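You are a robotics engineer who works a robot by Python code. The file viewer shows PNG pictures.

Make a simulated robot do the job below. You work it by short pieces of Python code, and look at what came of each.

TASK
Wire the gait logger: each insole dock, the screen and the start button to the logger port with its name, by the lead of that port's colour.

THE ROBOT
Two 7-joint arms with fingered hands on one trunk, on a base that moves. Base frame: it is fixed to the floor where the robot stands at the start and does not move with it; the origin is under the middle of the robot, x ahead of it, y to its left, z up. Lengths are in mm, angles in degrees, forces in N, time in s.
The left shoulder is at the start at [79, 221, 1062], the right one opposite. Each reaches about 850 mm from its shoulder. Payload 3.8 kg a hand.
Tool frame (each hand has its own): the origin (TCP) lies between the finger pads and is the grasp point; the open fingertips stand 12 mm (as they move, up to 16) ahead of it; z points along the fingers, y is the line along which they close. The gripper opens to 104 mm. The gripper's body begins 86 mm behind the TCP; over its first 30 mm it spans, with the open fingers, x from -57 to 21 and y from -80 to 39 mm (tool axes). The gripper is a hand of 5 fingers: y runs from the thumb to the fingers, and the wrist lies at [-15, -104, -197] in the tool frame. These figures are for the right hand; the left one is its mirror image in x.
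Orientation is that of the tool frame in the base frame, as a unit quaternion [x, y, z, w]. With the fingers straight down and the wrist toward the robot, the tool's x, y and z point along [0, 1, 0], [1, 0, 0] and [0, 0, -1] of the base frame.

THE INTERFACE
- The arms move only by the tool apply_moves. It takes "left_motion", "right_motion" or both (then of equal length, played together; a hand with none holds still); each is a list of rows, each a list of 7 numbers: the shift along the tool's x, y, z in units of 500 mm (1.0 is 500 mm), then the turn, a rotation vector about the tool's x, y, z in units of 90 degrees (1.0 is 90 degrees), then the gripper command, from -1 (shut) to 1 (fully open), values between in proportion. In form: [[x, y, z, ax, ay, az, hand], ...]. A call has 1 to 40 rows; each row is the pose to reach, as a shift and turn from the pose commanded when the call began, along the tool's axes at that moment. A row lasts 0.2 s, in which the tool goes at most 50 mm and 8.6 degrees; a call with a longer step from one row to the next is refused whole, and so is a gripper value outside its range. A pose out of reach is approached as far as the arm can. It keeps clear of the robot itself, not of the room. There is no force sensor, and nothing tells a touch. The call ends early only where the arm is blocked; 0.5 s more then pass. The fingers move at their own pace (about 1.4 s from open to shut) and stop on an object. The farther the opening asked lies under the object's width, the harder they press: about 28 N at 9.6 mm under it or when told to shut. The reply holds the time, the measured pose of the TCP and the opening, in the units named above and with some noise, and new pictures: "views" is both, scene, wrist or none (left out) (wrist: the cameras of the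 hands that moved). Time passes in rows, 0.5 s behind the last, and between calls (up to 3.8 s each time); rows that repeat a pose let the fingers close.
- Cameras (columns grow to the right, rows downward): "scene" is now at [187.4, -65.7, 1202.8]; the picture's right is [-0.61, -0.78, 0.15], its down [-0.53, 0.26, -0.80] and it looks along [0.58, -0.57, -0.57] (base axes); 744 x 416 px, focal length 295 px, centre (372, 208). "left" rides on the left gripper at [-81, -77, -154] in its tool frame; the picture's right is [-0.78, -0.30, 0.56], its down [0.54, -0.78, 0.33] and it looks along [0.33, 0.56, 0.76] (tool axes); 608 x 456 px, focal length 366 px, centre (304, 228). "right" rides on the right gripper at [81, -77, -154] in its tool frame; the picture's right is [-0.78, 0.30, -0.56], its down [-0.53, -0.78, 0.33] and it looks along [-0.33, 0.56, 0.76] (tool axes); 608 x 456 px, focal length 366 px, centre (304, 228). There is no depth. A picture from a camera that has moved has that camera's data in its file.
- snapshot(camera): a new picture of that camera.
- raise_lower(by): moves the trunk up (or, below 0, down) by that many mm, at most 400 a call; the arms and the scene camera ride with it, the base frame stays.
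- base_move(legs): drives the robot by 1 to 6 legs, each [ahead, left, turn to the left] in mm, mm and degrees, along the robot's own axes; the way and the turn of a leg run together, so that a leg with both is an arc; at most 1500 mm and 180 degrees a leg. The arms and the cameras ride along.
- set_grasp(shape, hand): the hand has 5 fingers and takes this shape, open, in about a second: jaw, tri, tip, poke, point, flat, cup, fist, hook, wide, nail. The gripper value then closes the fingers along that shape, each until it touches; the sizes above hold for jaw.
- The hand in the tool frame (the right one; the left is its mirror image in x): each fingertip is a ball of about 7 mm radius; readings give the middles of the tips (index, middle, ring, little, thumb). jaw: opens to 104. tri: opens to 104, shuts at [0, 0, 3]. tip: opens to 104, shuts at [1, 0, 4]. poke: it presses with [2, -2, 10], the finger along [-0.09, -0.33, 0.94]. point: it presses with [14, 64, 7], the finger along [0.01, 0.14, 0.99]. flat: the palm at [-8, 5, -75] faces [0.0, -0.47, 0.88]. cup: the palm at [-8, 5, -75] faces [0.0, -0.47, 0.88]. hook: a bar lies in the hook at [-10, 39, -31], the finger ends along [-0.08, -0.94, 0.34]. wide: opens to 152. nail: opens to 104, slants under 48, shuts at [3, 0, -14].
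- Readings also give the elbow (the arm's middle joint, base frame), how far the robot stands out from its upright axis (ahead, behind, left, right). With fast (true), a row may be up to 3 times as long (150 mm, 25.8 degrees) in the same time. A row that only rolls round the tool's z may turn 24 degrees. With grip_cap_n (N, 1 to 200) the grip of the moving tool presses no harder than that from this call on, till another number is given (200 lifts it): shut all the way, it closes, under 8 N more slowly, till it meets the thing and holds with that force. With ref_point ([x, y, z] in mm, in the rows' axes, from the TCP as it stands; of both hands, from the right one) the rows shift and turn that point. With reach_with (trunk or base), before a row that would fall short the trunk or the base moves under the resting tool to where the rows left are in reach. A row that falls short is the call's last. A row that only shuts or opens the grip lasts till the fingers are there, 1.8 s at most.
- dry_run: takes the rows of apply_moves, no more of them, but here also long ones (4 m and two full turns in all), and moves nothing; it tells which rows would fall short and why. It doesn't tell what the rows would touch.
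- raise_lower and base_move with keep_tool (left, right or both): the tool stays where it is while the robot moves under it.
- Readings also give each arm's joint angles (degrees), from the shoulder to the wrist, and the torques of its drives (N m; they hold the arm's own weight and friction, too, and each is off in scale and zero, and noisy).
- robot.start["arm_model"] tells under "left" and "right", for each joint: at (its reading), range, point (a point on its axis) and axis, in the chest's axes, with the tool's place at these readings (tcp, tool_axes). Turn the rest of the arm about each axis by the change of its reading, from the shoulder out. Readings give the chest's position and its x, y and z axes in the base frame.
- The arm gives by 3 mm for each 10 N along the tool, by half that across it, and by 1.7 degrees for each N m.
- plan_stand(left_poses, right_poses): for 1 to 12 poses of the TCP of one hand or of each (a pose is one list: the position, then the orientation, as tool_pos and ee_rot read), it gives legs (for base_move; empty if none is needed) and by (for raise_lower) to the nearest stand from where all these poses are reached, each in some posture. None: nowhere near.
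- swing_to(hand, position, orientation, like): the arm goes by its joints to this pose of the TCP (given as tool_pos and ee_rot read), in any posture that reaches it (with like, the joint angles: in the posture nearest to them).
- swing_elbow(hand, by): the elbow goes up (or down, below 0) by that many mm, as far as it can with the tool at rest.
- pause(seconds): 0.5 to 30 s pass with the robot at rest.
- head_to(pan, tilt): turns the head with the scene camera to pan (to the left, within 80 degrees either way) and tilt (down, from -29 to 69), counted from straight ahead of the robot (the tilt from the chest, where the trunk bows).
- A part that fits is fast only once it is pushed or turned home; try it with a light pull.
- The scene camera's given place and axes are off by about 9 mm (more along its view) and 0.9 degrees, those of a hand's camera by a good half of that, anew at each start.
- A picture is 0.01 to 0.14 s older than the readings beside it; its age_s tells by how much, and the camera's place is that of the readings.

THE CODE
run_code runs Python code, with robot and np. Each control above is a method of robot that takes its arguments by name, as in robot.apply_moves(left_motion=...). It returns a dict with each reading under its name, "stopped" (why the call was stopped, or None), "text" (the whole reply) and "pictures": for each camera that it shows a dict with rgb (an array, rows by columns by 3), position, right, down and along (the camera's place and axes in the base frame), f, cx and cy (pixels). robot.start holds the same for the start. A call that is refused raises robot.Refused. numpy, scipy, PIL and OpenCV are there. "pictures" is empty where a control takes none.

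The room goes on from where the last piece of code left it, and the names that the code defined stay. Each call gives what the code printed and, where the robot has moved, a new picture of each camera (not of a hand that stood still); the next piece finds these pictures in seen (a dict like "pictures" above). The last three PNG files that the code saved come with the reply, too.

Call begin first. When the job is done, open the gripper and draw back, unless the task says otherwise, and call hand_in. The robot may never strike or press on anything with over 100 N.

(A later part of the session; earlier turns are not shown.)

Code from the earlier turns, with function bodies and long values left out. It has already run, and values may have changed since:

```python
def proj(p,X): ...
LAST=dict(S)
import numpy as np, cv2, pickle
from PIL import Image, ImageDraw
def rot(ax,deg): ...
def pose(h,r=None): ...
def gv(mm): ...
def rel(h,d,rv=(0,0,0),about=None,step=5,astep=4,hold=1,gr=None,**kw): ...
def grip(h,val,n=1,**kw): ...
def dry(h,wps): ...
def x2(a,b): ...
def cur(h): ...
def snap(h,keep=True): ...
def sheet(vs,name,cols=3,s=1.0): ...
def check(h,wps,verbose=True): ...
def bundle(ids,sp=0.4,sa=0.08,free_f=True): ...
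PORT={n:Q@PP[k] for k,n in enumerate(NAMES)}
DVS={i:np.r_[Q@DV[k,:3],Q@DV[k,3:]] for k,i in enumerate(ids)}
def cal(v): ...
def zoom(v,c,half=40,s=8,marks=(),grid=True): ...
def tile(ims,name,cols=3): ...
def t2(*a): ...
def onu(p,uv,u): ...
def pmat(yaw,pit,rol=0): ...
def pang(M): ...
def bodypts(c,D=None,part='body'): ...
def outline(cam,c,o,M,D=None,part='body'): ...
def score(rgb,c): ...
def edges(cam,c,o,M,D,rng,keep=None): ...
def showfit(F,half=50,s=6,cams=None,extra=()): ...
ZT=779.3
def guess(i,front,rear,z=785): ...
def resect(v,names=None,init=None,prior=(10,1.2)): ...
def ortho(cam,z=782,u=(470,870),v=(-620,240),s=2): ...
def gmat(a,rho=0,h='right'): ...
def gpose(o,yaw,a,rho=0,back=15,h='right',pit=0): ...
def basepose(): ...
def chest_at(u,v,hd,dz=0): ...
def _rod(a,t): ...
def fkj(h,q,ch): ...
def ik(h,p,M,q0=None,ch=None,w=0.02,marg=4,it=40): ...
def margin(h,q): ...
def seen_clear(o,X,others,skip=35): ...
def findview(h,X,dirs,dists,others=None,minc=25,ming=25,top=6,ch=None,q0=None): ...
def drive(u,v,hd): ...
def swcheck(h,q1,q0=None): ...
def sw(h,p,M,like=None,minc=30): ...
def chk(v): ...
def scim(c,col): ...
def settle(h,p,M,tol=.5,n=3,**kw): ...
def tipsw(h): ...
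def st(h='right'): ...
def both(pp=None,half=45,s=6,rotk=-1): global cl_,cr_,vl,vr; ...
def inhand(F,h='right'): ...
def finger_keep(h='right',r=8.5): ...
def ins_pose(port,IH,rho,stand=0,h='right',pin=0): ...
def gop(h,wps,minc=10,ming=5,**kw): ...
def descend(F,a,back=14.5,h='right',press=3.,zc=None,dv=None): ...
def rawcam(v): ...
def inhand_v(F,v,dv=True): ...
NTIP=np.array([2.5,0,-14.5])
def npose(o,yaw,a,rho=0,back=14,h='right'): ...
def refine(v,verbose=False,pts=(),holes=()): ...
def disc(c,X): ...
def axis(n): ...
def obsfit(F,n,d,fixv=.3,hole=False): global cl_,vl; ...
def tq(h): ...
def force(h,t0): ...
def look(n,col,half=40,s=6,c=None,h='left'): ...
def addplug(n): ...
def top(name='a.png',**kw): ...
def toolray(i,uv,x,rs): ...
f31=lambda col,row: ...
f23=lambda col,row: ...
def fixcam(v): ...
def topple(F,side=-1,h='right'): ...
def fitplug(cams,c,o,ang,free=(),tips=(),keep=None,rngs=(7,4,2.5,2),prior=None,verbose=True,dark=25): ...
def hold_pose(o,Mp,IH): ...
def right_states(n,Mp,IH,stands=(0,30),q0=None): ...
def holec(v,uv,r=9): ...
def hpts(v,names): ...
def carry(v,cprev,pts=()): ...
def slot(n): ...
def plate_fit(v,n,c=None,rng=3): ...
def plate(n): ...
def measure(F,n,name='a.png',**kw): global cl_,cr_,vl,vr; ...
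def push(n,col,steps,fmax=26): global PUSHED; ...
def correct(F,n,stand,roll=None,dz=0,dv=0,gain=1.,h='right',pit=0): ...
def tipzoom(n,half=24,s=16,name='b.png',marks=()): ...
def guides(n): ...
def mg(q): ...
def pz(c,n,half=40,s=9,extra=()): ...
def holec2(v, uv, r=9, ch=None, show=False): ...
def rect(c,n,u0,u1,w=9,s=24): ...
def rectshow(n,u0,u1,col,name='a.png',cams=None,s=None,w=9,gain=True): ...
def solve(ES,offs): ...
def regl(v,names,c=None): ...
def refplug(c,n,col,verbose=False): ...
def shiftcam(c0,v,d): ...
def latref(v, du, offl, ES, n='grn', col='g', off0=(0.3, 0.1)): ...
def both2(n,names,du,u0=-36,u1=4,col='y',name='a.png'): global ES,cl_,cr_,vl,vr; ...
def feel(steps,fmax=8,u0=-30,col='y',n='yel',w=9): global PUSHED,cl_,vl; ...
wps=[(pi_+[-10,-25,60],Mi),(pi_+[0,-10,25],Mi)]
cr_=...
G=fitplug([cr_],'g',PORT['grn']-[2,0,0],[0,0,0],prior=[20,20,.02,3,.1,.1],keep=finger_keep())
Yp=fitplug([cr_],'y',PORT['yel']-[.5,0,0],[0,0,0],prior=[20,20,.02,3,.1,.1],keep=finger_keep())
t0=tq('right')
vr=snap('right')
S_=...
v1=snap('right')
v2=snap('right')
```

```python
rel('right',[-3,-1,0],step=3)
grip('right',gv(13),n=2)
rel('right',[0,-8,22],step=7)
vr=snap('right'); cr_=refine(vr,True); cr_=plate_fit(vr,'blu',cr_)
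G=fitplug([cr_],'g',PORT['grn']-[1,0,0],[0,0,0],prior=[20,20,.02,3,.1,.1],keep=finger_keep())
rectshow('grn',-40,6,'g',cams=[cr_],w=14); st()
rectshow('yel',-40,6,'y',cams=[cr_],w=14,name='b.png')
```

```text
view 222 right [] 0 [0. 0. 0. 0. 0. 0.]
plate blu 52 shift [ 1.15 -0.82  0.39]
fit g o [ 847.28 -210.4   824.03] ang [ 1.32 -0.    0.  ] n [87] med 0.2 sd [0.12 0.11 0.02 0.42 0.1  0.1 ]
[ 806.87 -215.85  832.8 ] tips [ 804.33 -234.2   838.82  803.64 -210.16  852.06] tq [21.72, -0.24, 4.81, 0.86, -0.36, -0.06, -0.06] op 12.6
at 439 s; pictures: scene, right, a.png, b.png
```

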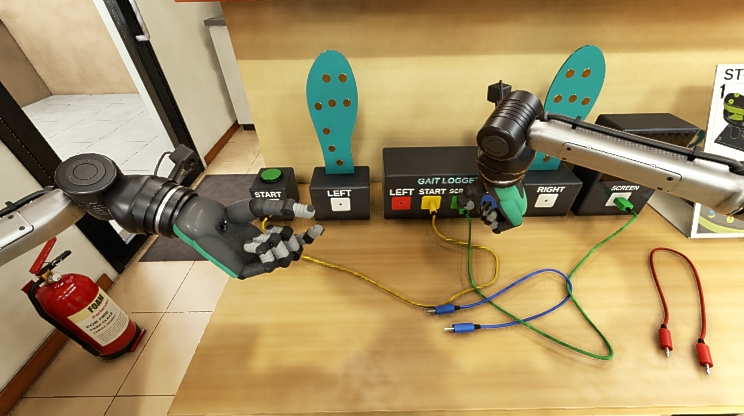

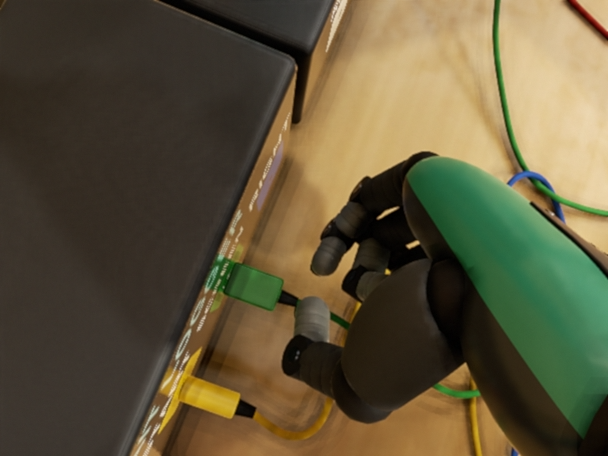

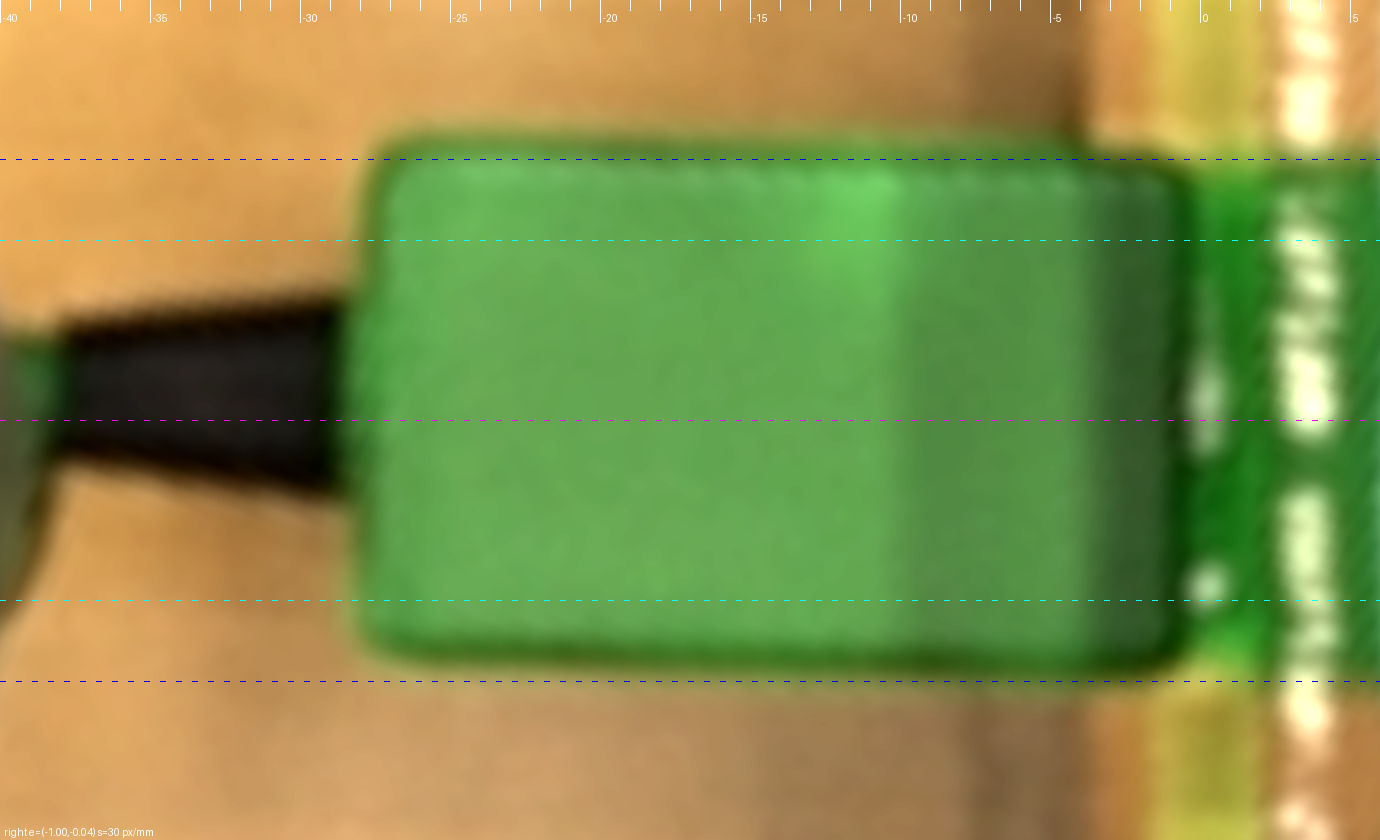

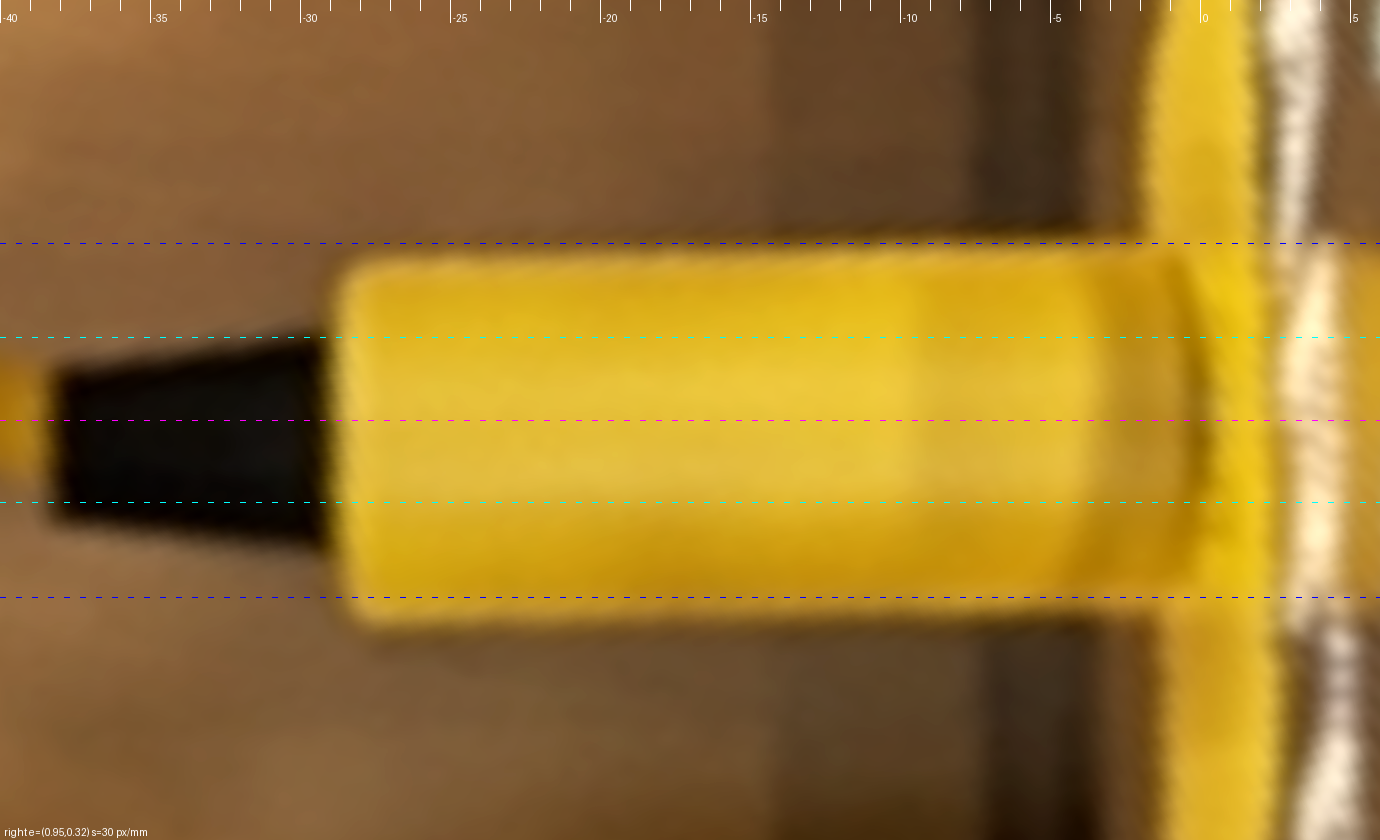

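```python
_,p,M,q=cur('right')
gop('right',[(p+[-25,-20,40],M),(np.array([690,-230,900.]),rot([0,0,1],45)@M)],minc=3)
_,pl,Ml,ql=cur('left')
gop('left',[(pl+[10,110,30],Ml)])
drive(170,-110,0)
grip('right',gv(22),n=1)
a=22
oB2=np.array([613.5,-149,785.1]); oB1=np.array([641,-129,785.1])
pp_,Mp_=npose(np.r_[oB2[:2],ZT+8],92,a,back=14)
gop('right',[(pp_+[15,-20,55],Mp_)])
vr=snap('right'); cr_=refine(vr,True)
FB2=fitplug([cr_],'b',oB2,[92,0,0],prior=[20,20,.05,30,.1,1],keep=finger_keep(),rngs=(12,7,4,2.5,2))
FB1=fitplug([cr_],'b',oB1,[95,0,0],prior=[20,20,.05,30,.1,1],keep=finger_keep(),rngs=(12,7,4,2.5,2))
tile(showfit(FB2,half=60,s=6)+showfit(FB1,half=60,s=6),'a.png',cols=2); st()
```

```text
check right clear (29.0, 0) gap 225.1 ikerr 0.0 [97, 67, -75, 119, 77, -83, 108]
OFF right [ 688.83 -227.11  899.8 ] err [-1.17  2.89 -0.2 ] 0.4

check left clear (115.8, 15) gap 292.7 ikerr 0.0 [59, 69, -41, 97, 141, -78, 108]
base [ 169.5  -114.38   -0.54]
check right clear (53.3, 0) gap 235.5 ikerr 0.0 [88, 61, -86, 135, 44, -60, 88]
view 223 right ['red', 'blu'] 0 [-0.71 -0.42  0.5  -0.11 -0.02  0.03]
fit b o [ 610.36 -149.42  785.1 ] ang [93.33  0.   -0.  ] n [86] med 0.11 sd [0.13 0.13 0.05 0.47 0.1  0.  ]
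fit b o [ 638.63 -128.55  785.1 ] ang [97.26 -0.   -0.  ] n [79] med 0.17 sd [0.15 0.15 0.05 0.57 0.1  0.  ]
[ 629.23 -179.05  827.2 ] tips [ 648.38 -182.21  840.04  610.28 -182.7   842.45] tq [13.51, 0.81, 4.22, 2.27, -0.54, 0.61, 0.0] op 22.4
at 447 s; pictures: scene, right, left, a.png
```

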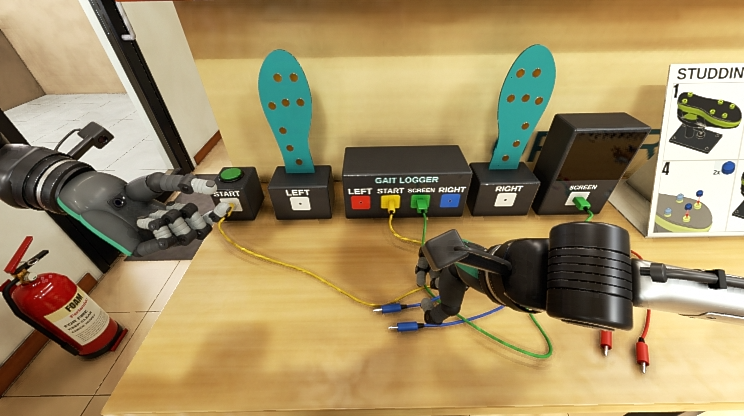

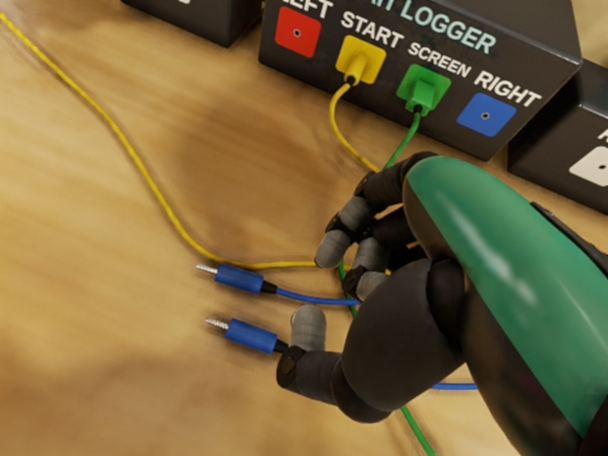

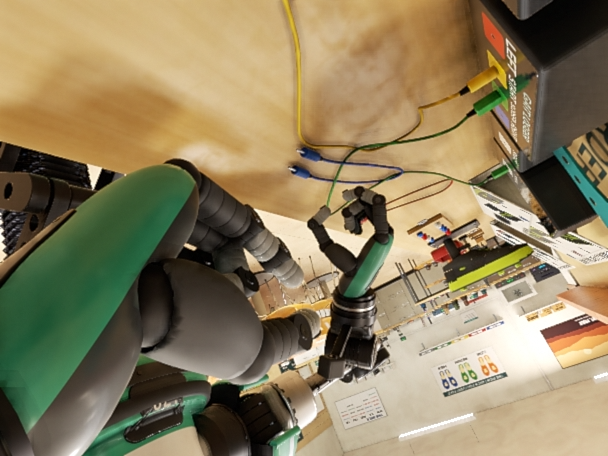

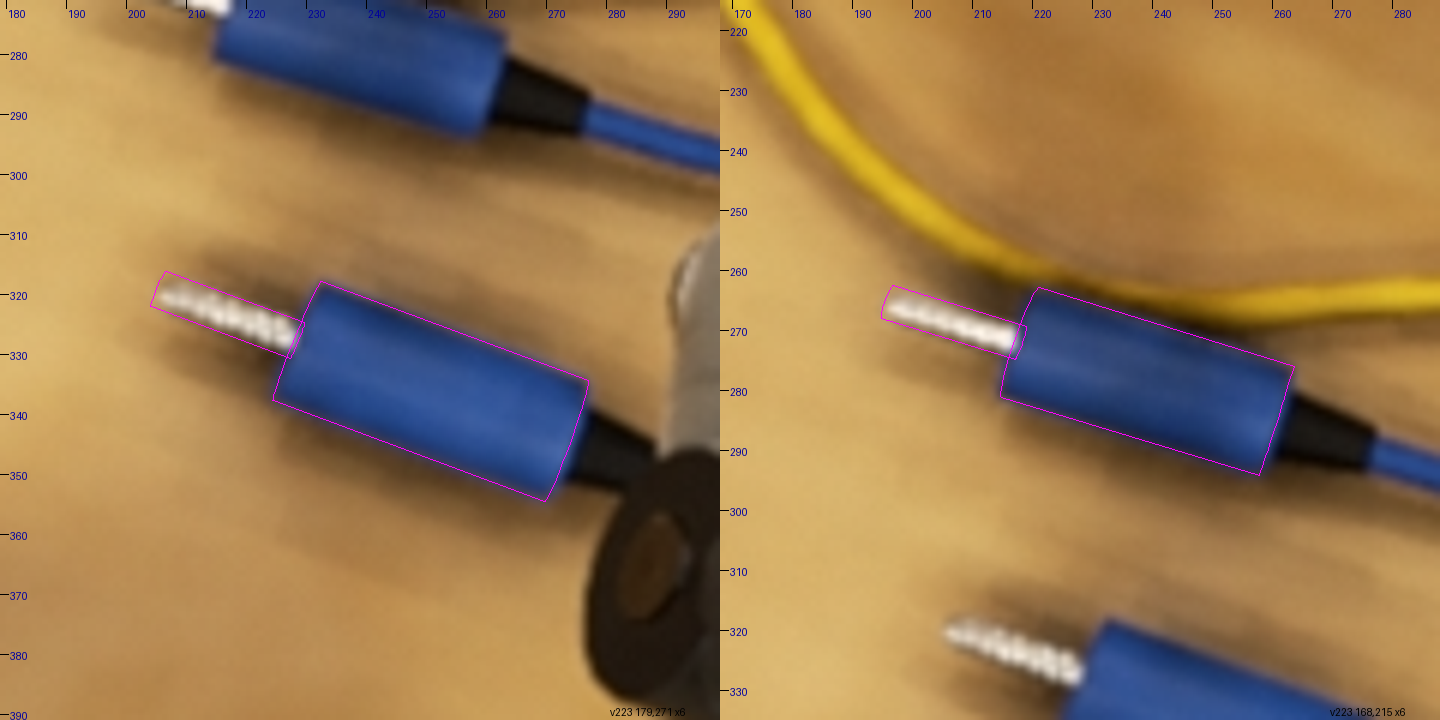

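```python
ims=[]
def prof(v,half=45,s=7):
    c=cal(v); p,M=pose('right'); X=p+M@NTIP
    us=X[0]+(np.arange(-half*s*3//2,half*s*3//2)+.5)/s; zs=X[2]+55-(np.arange(75*s)+.5)/s
    Pw=np.stack([np.tile(us,(len(zs),1)),np.full((len(zs),len(us)),X[1]),np.tile(zs[:,None],(1,len(us)))],-1)
    uv=proj(c,Pw.reshape(-1,3)).reshape(len(zs),len(us),2); im=cv2.remap(c['rgb'],(uv[...,0]-.5).astype('f4'),(uv[...,1]-.5).astype('f4'),cv2.INTER_CUBIC)
    I=Image.fromarray(im); D=ImageDraw.Draw(I)
    for du in range(-60,61,10):
        for dz in range(-10,51,10):
            x=(du+half*1.5)*s; y=(55-dz)*s; D.ellipse([x-2,y-2,x+2,y+2],fill=(255,0,255) if du or dz else (0,255,0))
    return np.array(I)
for o_ in (22,46,62):
    grip('right',gv(o_),n=2); st(); ims.append(prof(snap('left')))
Image.fromarray(np.vstack(ims)).save('a.png')
```

```text
[ 629.23 -179.05  827.4 ] tips [ 648.39 -182.28  840.22  610.29 -182.72  842.66] tq [14.21, 1.7, 4.4, 2.0, -0.47, 0.58, -0.02] op 22.4
[ 629.29 -179.24  827.5 ] tips [ 658.4  -181.97  840.11  598.27 -184.82  840.57] tq [14.17, 1.14, 4.25, 2.02, -0.5, 0.59, -0.07] op 46.1
[ 629.26 -179.14  827.5 ] tips [ 667.37 -178.69  831.18  591.84 -181.84  831.54] tq [14.1, 0.99, 4.18, 2.13, -0.49, 0.59, -0.04] op 61.6
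at 449 s; pictures: scene, right, a.png
```

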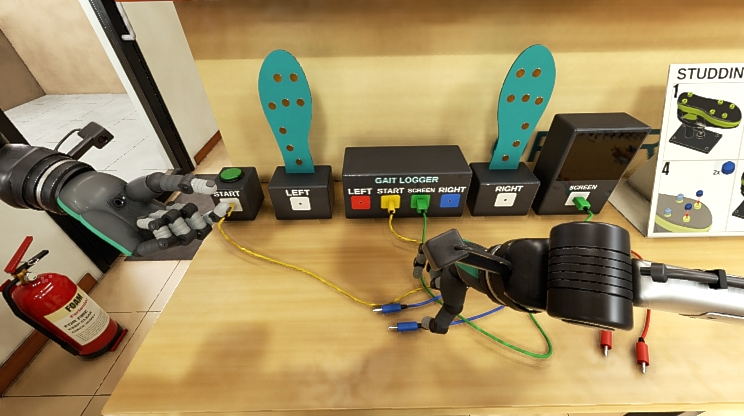

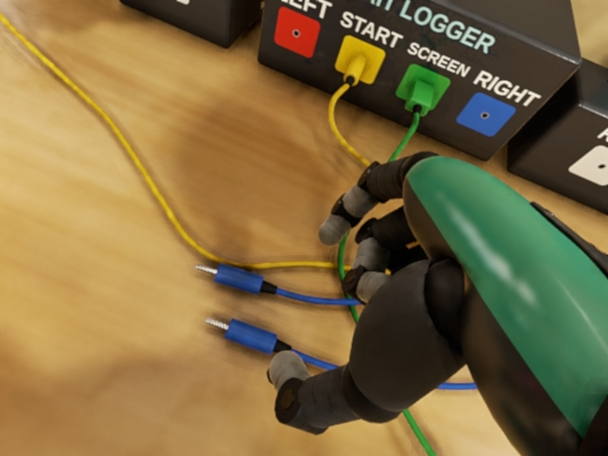

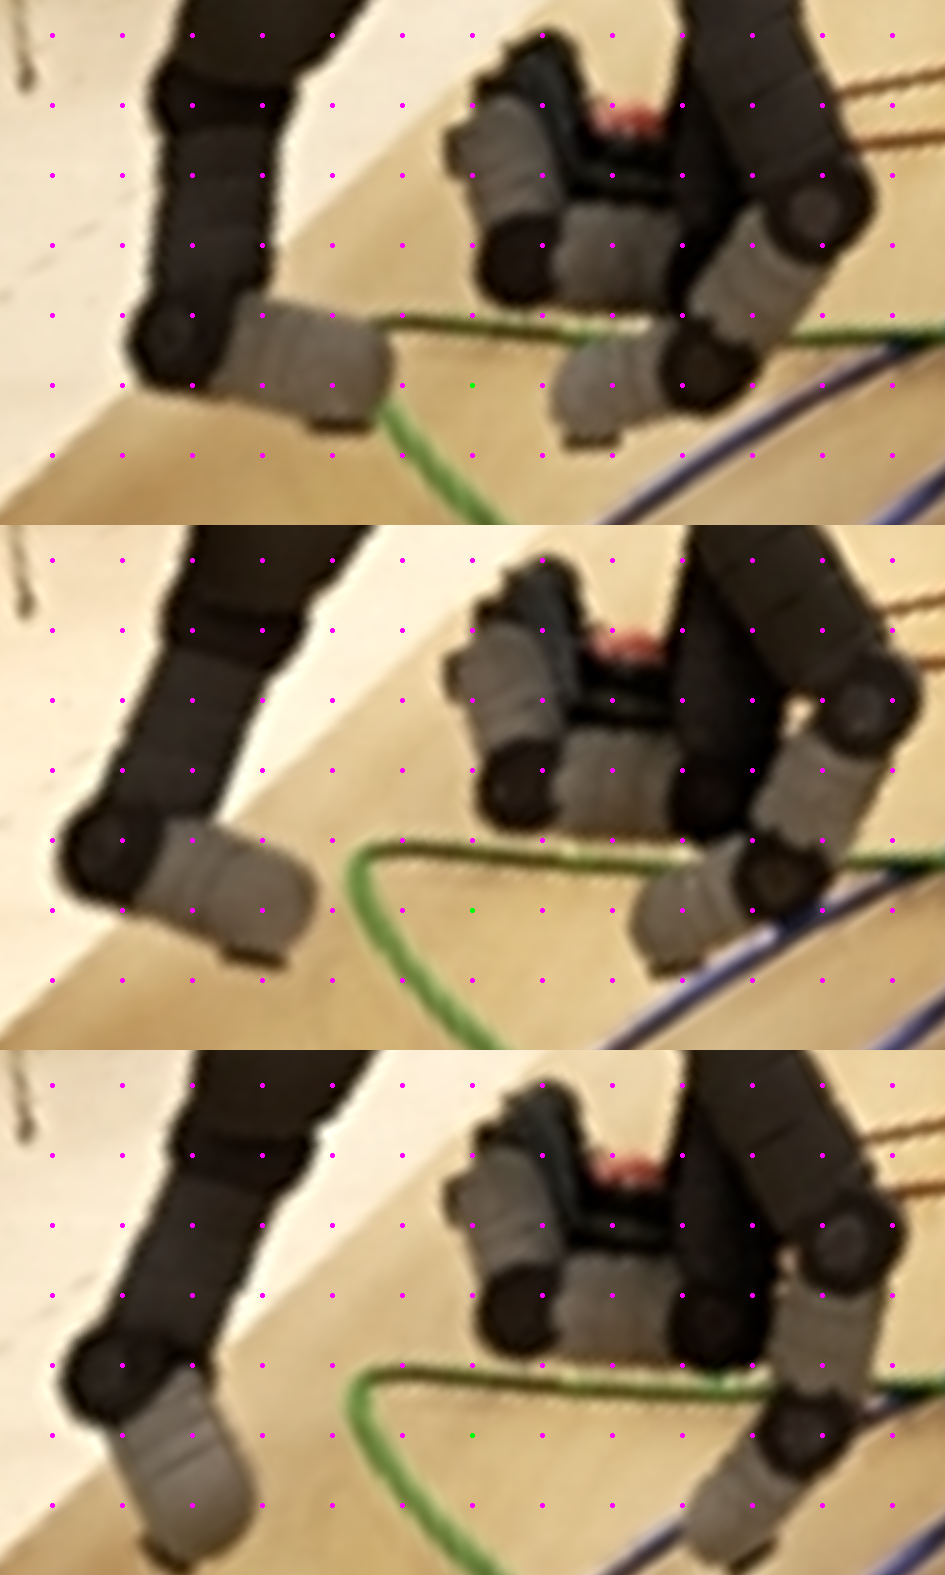

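```python
tp=np.array(tipsw('right')); print(tp)
idx=tp[0]
t0=tq('right')
d=np.array([626.5,-165.5,800])-idx
rel('right',d,step=12); st()
rel('right',[0,0,-11.5],step=4); st(); print(force('right',t0))
v1=snap('right')
rel('right',[-20,-1,0],step=3); st(); print(force('right',t0))
rel('right',[3,0,25],step=6)
grip('right',gv(22),n=2)
vr=snap('right'); cr_=refine(vr,True)
FB2=fitplug([cr_],'b',FB2['o']+[-16,0,0],[92,0,0],prior=[20,20,.05,30,.1,1],keep=finger_keep(),rngs=(12,7,4,2.5,2))
tile([zoom(v1,np.array([310,290.]),100,4)]+showfit(FB2,half=100,s=4),'a.png',cols=2); st()
```

```text
[[ 667.37 -178.69  831.18]
 [ 625.56 -205.25  868.02]
 [ 623.83 -223.27  869.69]
 [ 622.91 -236.35  870.44]
 [ 591.84 -181.84  831.54]]
[ 587.37 -166.73  797.  ] tips [ 625.48 -166.33  800.73  549.94 -169.36  800.99] tq [13.04, 1.04, 3.84, 2.98, -0.48, 0.59, -0.08] op 61.7
[ 588.44 -166.14  786.5 ] tips [ 626.56 -165.67  790.07  551.03 -168.85  790.64] tq [12.57, 2.12, 3.42, 2.71, -0.34, 0.34, -0.12] op 61.6
[-2.48 -2.21  0.04]
[ 569.95 -168.71  786.2 ] tips [ 608.06 -168.2   789.89  531.04 -171.93  789.63] tq [10.92, 1.9, 3.12, 3.51, -0.45, 0.33, -0.09] op 61.7
[-3.8  -2.2   0.02]
view 228 right ['blu'] 0 [-0.35 -0.71 -0.47  0.01  0.01 -0.03]
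fit b o [ 591.48 -155.24  785.1 ] ang [114.51  -0.    -0.  ] n [56] med 0.12 sd [0.16 0.17 0.05 0.67 0.1  0.  ]
[ 571.9  -166.44  798.8 ] tips [ 589.79 -168.09  811.76  553.43 -169.77  813.5 ] tq [12.12, 1.35, 3.74, 3.16, -0.54, 0.47, -0.06] op 21.5
at 457 s; pictures: scene, right, a.png
```

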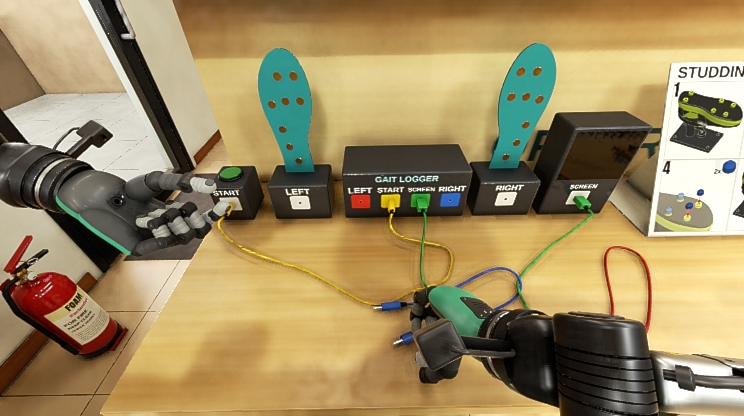

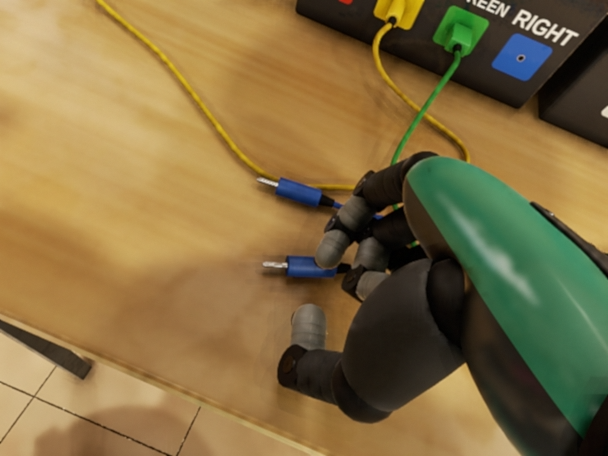

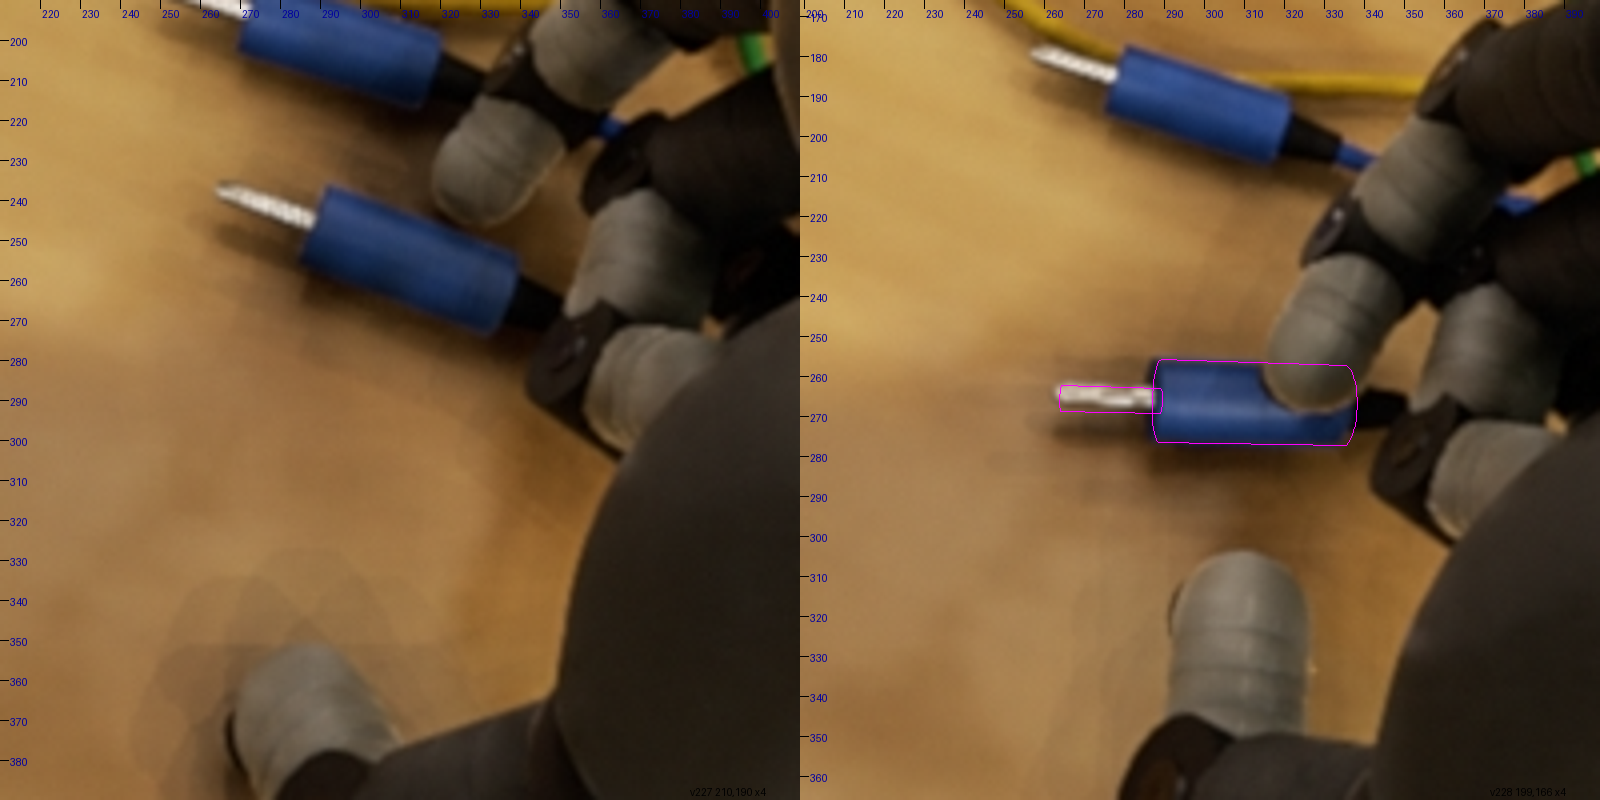

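```python
def hover(F,col,a,back=14,hz=15):
    global vr,cr_,t0
    pp_,Mp_=npose(np.r_[F['o'][:2],ZT+8],F['ang'][0],a,back=back)
    gop('right',[(pp_+[0,0,hz],Mp_)],minc=0,step=15)
    vr=snap('right'); cr_=refine(vr)
    G=fitplug([cr_],col,F['o'],F['ang'],prior=[20,20,.05,30,.1,1],keep=finger_keep())
    tile(showfit(G,half=80,s=5),'a.png',cols=1); t0=tq('right')
    # offset in the frame of the corrected camera
    tp=np.array(tipsw('right')); mid=(tp[0]+tp[4])/2+DVS[vr['id']][:3]
    tgt=G['o']-G['M'][:,0]*back; d=tgt-mid; print('offset',d.round(1),'tips z',tp[0,2],tp[4,2],'dyaw',round(G['ang'][0]-F['ang'][0],1),DVS[vr['id']])
    return G,d
FB2['o']+=FB2['M'][:,0]*0.6
G,d=hover(FB2,'b',22)
```

```text
check right clear (13.3, 0) gap 251.1 ikerr 0.1 [88, 63, -93, 132, 55, -43, 62]
fit b o [ 591.87 -153.3   785.1 ] ang [113.91   0.     0.  ] n [70] med 0.21 sd [0.12 0.14 0.05 0.56 0.1  0.  ]
offset [ -0.9   1.9 -18. ] tips z 802.1180107228585 804.1556576922965 dyaw -0.6 [0. 0. 0. 0. 0. 0.]
at 458 s; pictures: scene, right, a.png
```

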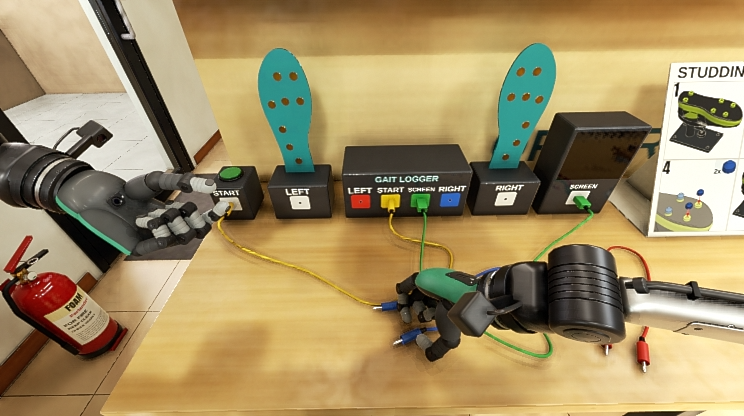

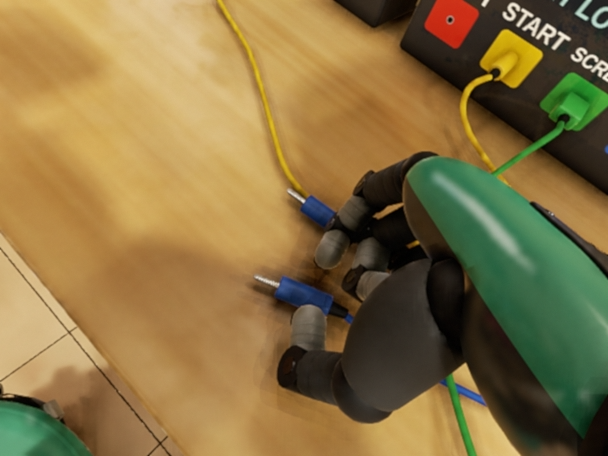

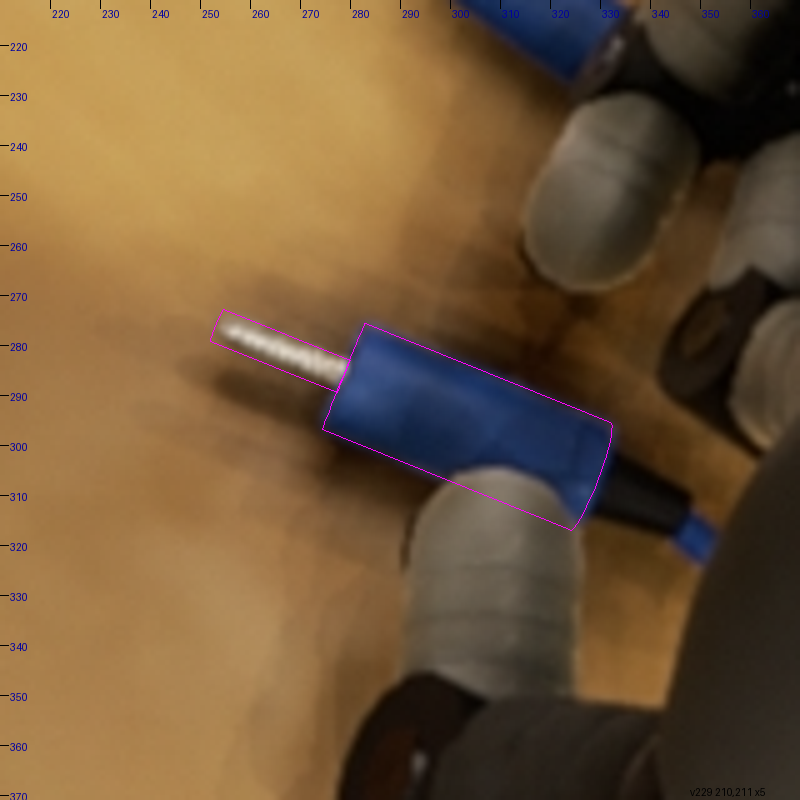

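```python
def down(d,first=-11):
    rel('right',[d[0],d[1],first],step=5); st(); print(force('right',t0))
    for k in range(5):
        rel('right',[0,0,-1.5]); st(); f=force('right',t0); print(f); tp=np.array(tipsw('right'))
        dq=tq('right')-t0
        if abs(dq[5])>.35 or np.linalg.norm(f)>4 or tp[0,2]<785.6: break
down(d*0.5)
```

```text
[ 595.29 -163.62  777.8 ] tips [ 612.5  -158.42  790.74  579.09 -174.08  792.74] tq [13.97, 1.72, 4.51, 3.19, -0.2, 0.95, -0.11] op 21.0
[-1.1  -0.9   1.81]
[ 596.16 -164.59  777.  ] tips [ 613.37 -159.38  789.94  579.96 -175.05  791.94] tq [13.38, 0.71, 4.3, 2.66, -0.3, 1.0, -0.03] op 21.0
[ 1.08  2.06 -1.34]
[ 594.97 -165.12  775.7 ] tips [ 612.18 -159.91  788.64  578.77 -175.58  790.64] tq [13.71, 0.99, 4.34, 2.81, -0.27, 0.91, -0.03] op 21.0
[ 0.3   0.86 -0.24]
[ 595.77 -165.58  774.3 ] tips [ 612.98 -160.37  787.24  579.36 -176.07  789.38] tq [13.19, 0.91, 4.0, 2.11, -0.23, 0.68, -0.12] op 21.0
[ 1.22  1.2  -2.28]
[ 595.81 -165.99  774.  ] tips [ 613.42 -159.79  787.9   579.41 -176.55  789.03] tq [12.14, 2.02, 3.13, 1.59, -0.33, -0.01, -0.14] op 21.9
[ 0.48 -1.43 -3.73]
at 461 s; pictures: scene, right
```

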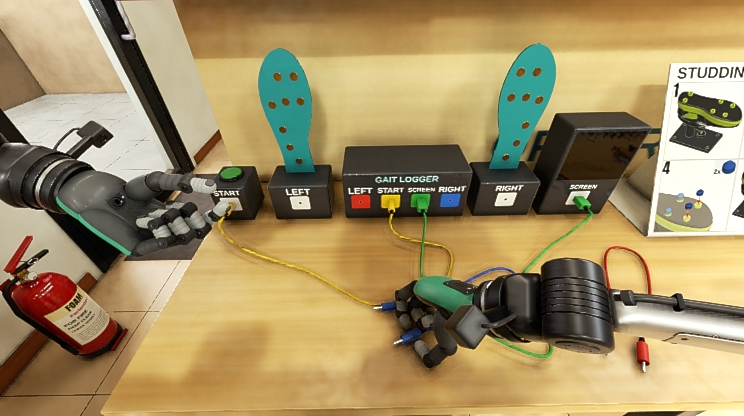

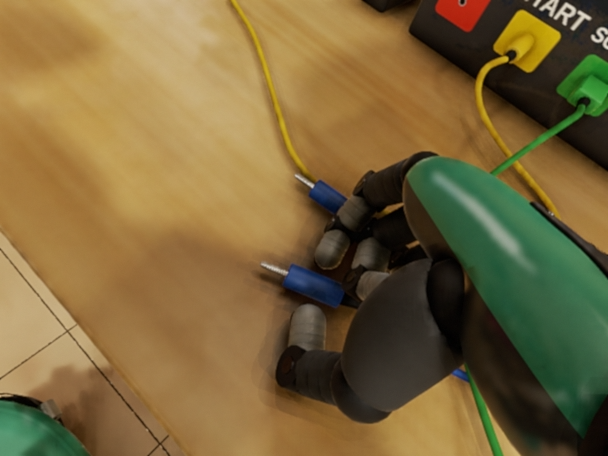

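```python
def take():
    global v1,v2
    grip('right',-1,n=2,grip_cap_n=5); st()
    rel('right',[0,0,14],step=7); st()
    v1=snap('right')
    for c_ in (9,14,20):
        grip('right',-1,n=2,grip_cap_n=c_); st()
    v2=snap('right')
    c0=np.array([305,285.])
    tile([zoom(v1,c0,half=60,s=6),zoom(v2,c0,half=60,s=6)],'a.png',cols=2)
take()
```

```text
[ 595.78 -166.21  772.8 ] tips [ 606.19 -163.98  786.66  583.51 -174.74  788.  ] tq [11.84, 1.74, 3.21, 2.02, -0.3, 0.16, -0.11] op 9.1
[ 596.71 -165.25  786.2 ] tips [ 605.96 -163.07  798.71  586.53 -172.75  801.11] tq [14.01, 1.07, 4.54, 2.86, -0.18, 0.96, -0.1] op 7.3
[ 596.52 -165.    786.  ] tips [ 604.83 -162.68  799.37  586.28 -173.85  800.97] tq [13.83, 0.47, 4.41, 2.82, -0.24, 0.9, -0.02] op 5.7
[ 596.52 -165.    786.  ] tips [ 604.8  -163.11  798.99  586.15 -173.07  800.41] tq [13.76, 1.04, 4.36, 2.65, -0.25, 0.94, -0.02] op 5.2
[ 596.52 -165.    786.  ] tips [ 603.52 -161.72  799.08  586.15 -173.07  800.41] tq [13.8, 1.13, 4.28, 2.58, -0.23, 0.94, -0.04] op 4.7
at 464 s; pictures: scene, right, a.png
```

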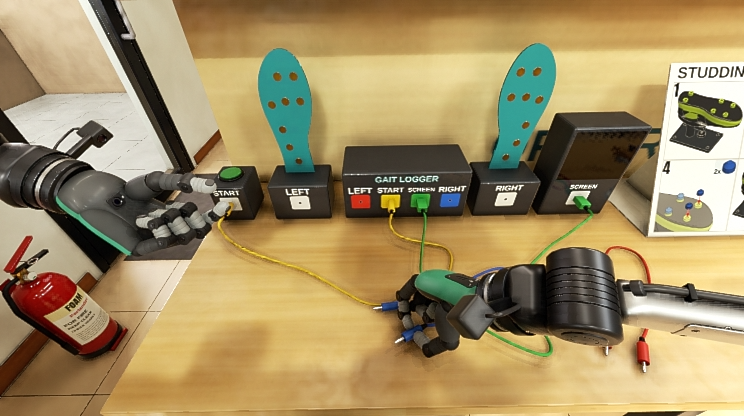

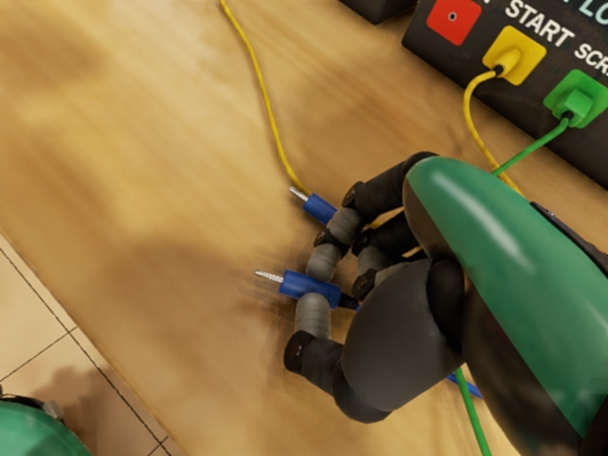

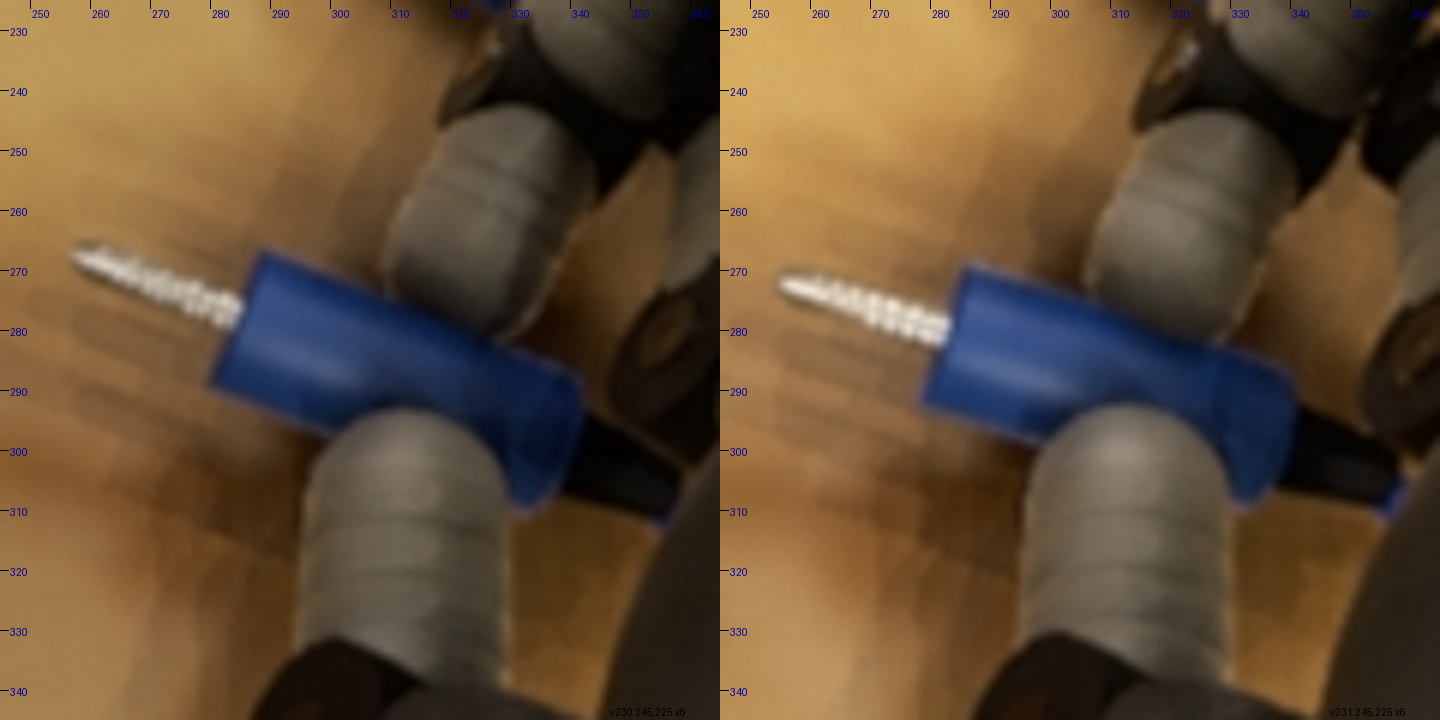

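```python
drive(110,-160,0)
p,M=pose('right'); print(p)
wps=[(np.array([525,-270,790.]),rot([0,0,1],15)@M),(np.array([518,-345,790.]),rot([0,0,1],30)@M)]
print(check('right',wps)); print(dry('right',wps)[:100])
top()
```

```text
base [ 109.79 -155.92   -0.34]
[ 535.49 -213.04  786.7 ]
check right clear (13.7, 0) gap 274.6 ikerr 0.3 [91, 79, -92, 119, 116, -49, -23]
(13.7, 274.6, np.float64(0.2745196974493264))
every row is in reach
right fingertips at the last pose, as now bent (base frame): [[382.0, -492.0,
at 466 s; pictures: scene, right, left, a.png
```

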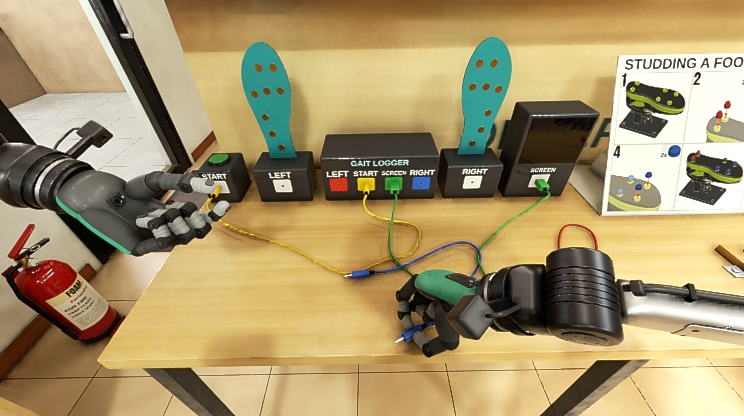

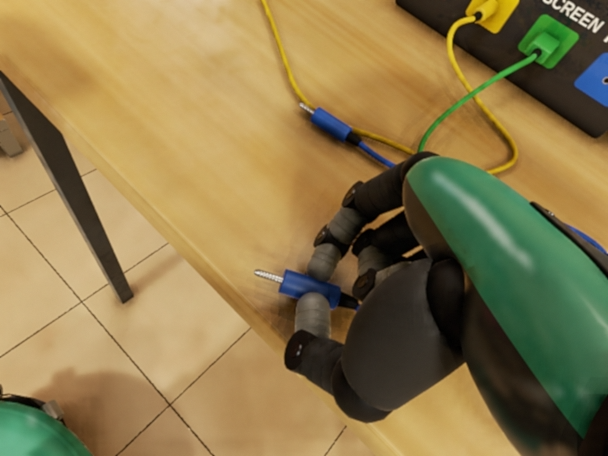

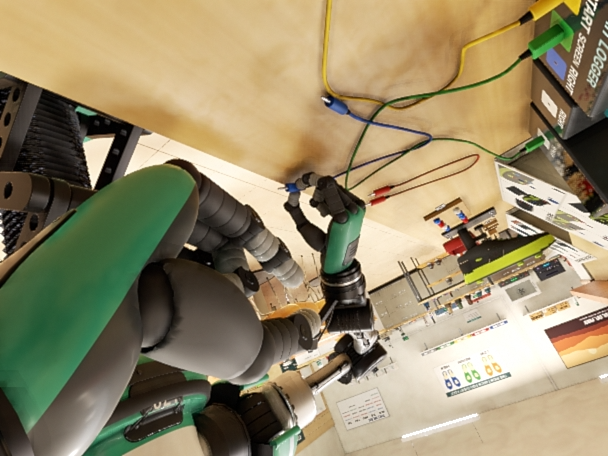

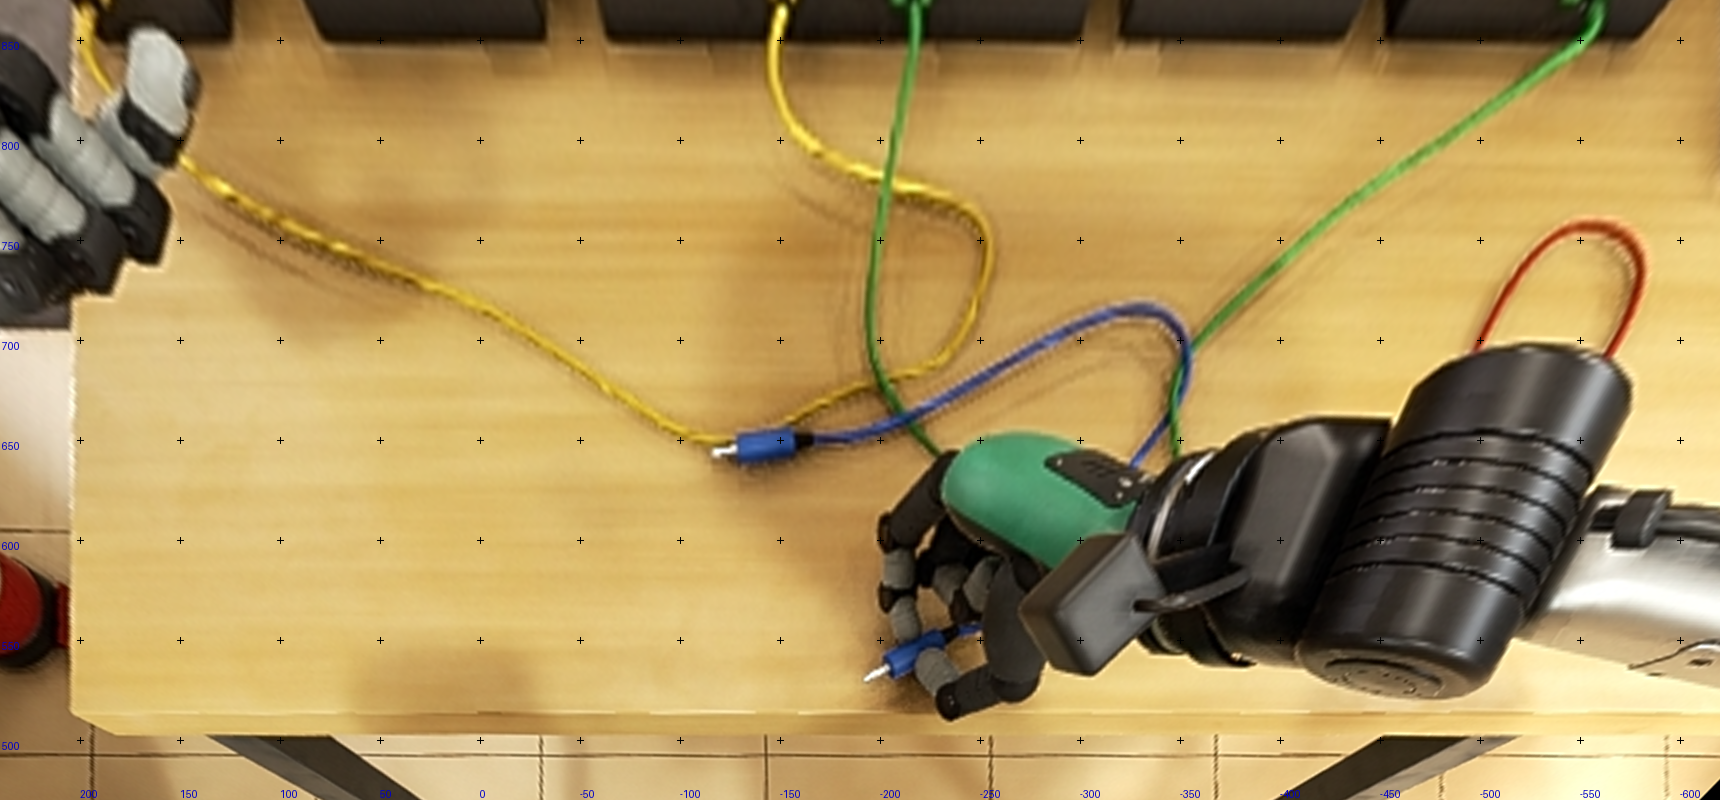

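```python
gop('right',wps,minc=5,step=15,astep=4)
v1=snap('left')
p,M=pose('right')
gop('right',[(p+[0,-15,20],M),(p+[25,-15,70],rot([0,0,1],-15)@M)],minc=5,step=15,astep=4)
v2=snap('left')
sheet([v1,v2],'a.png',cols=2,s=1.3); st()
```

```text
check right clear (13.7, 0) gap 274.6 ikerr 0.3 [91, 79, -92, 119, 116, -49, -23]
check right clear (36.1, 0) gap 368.0 ikerr 0.0 [94, 85, -84, 123, 112, -51, -4]
[ 544.3  -357.28  859.9 ] tips [ 550.24 -352.34  872.98  536.55 -367.17  875.24] tq [11.87, 1.04, 4.74, 0.43, 0.31, 0.77, -0.06] op 4.9
at 470 s; pictures: scene, right, a.png
```

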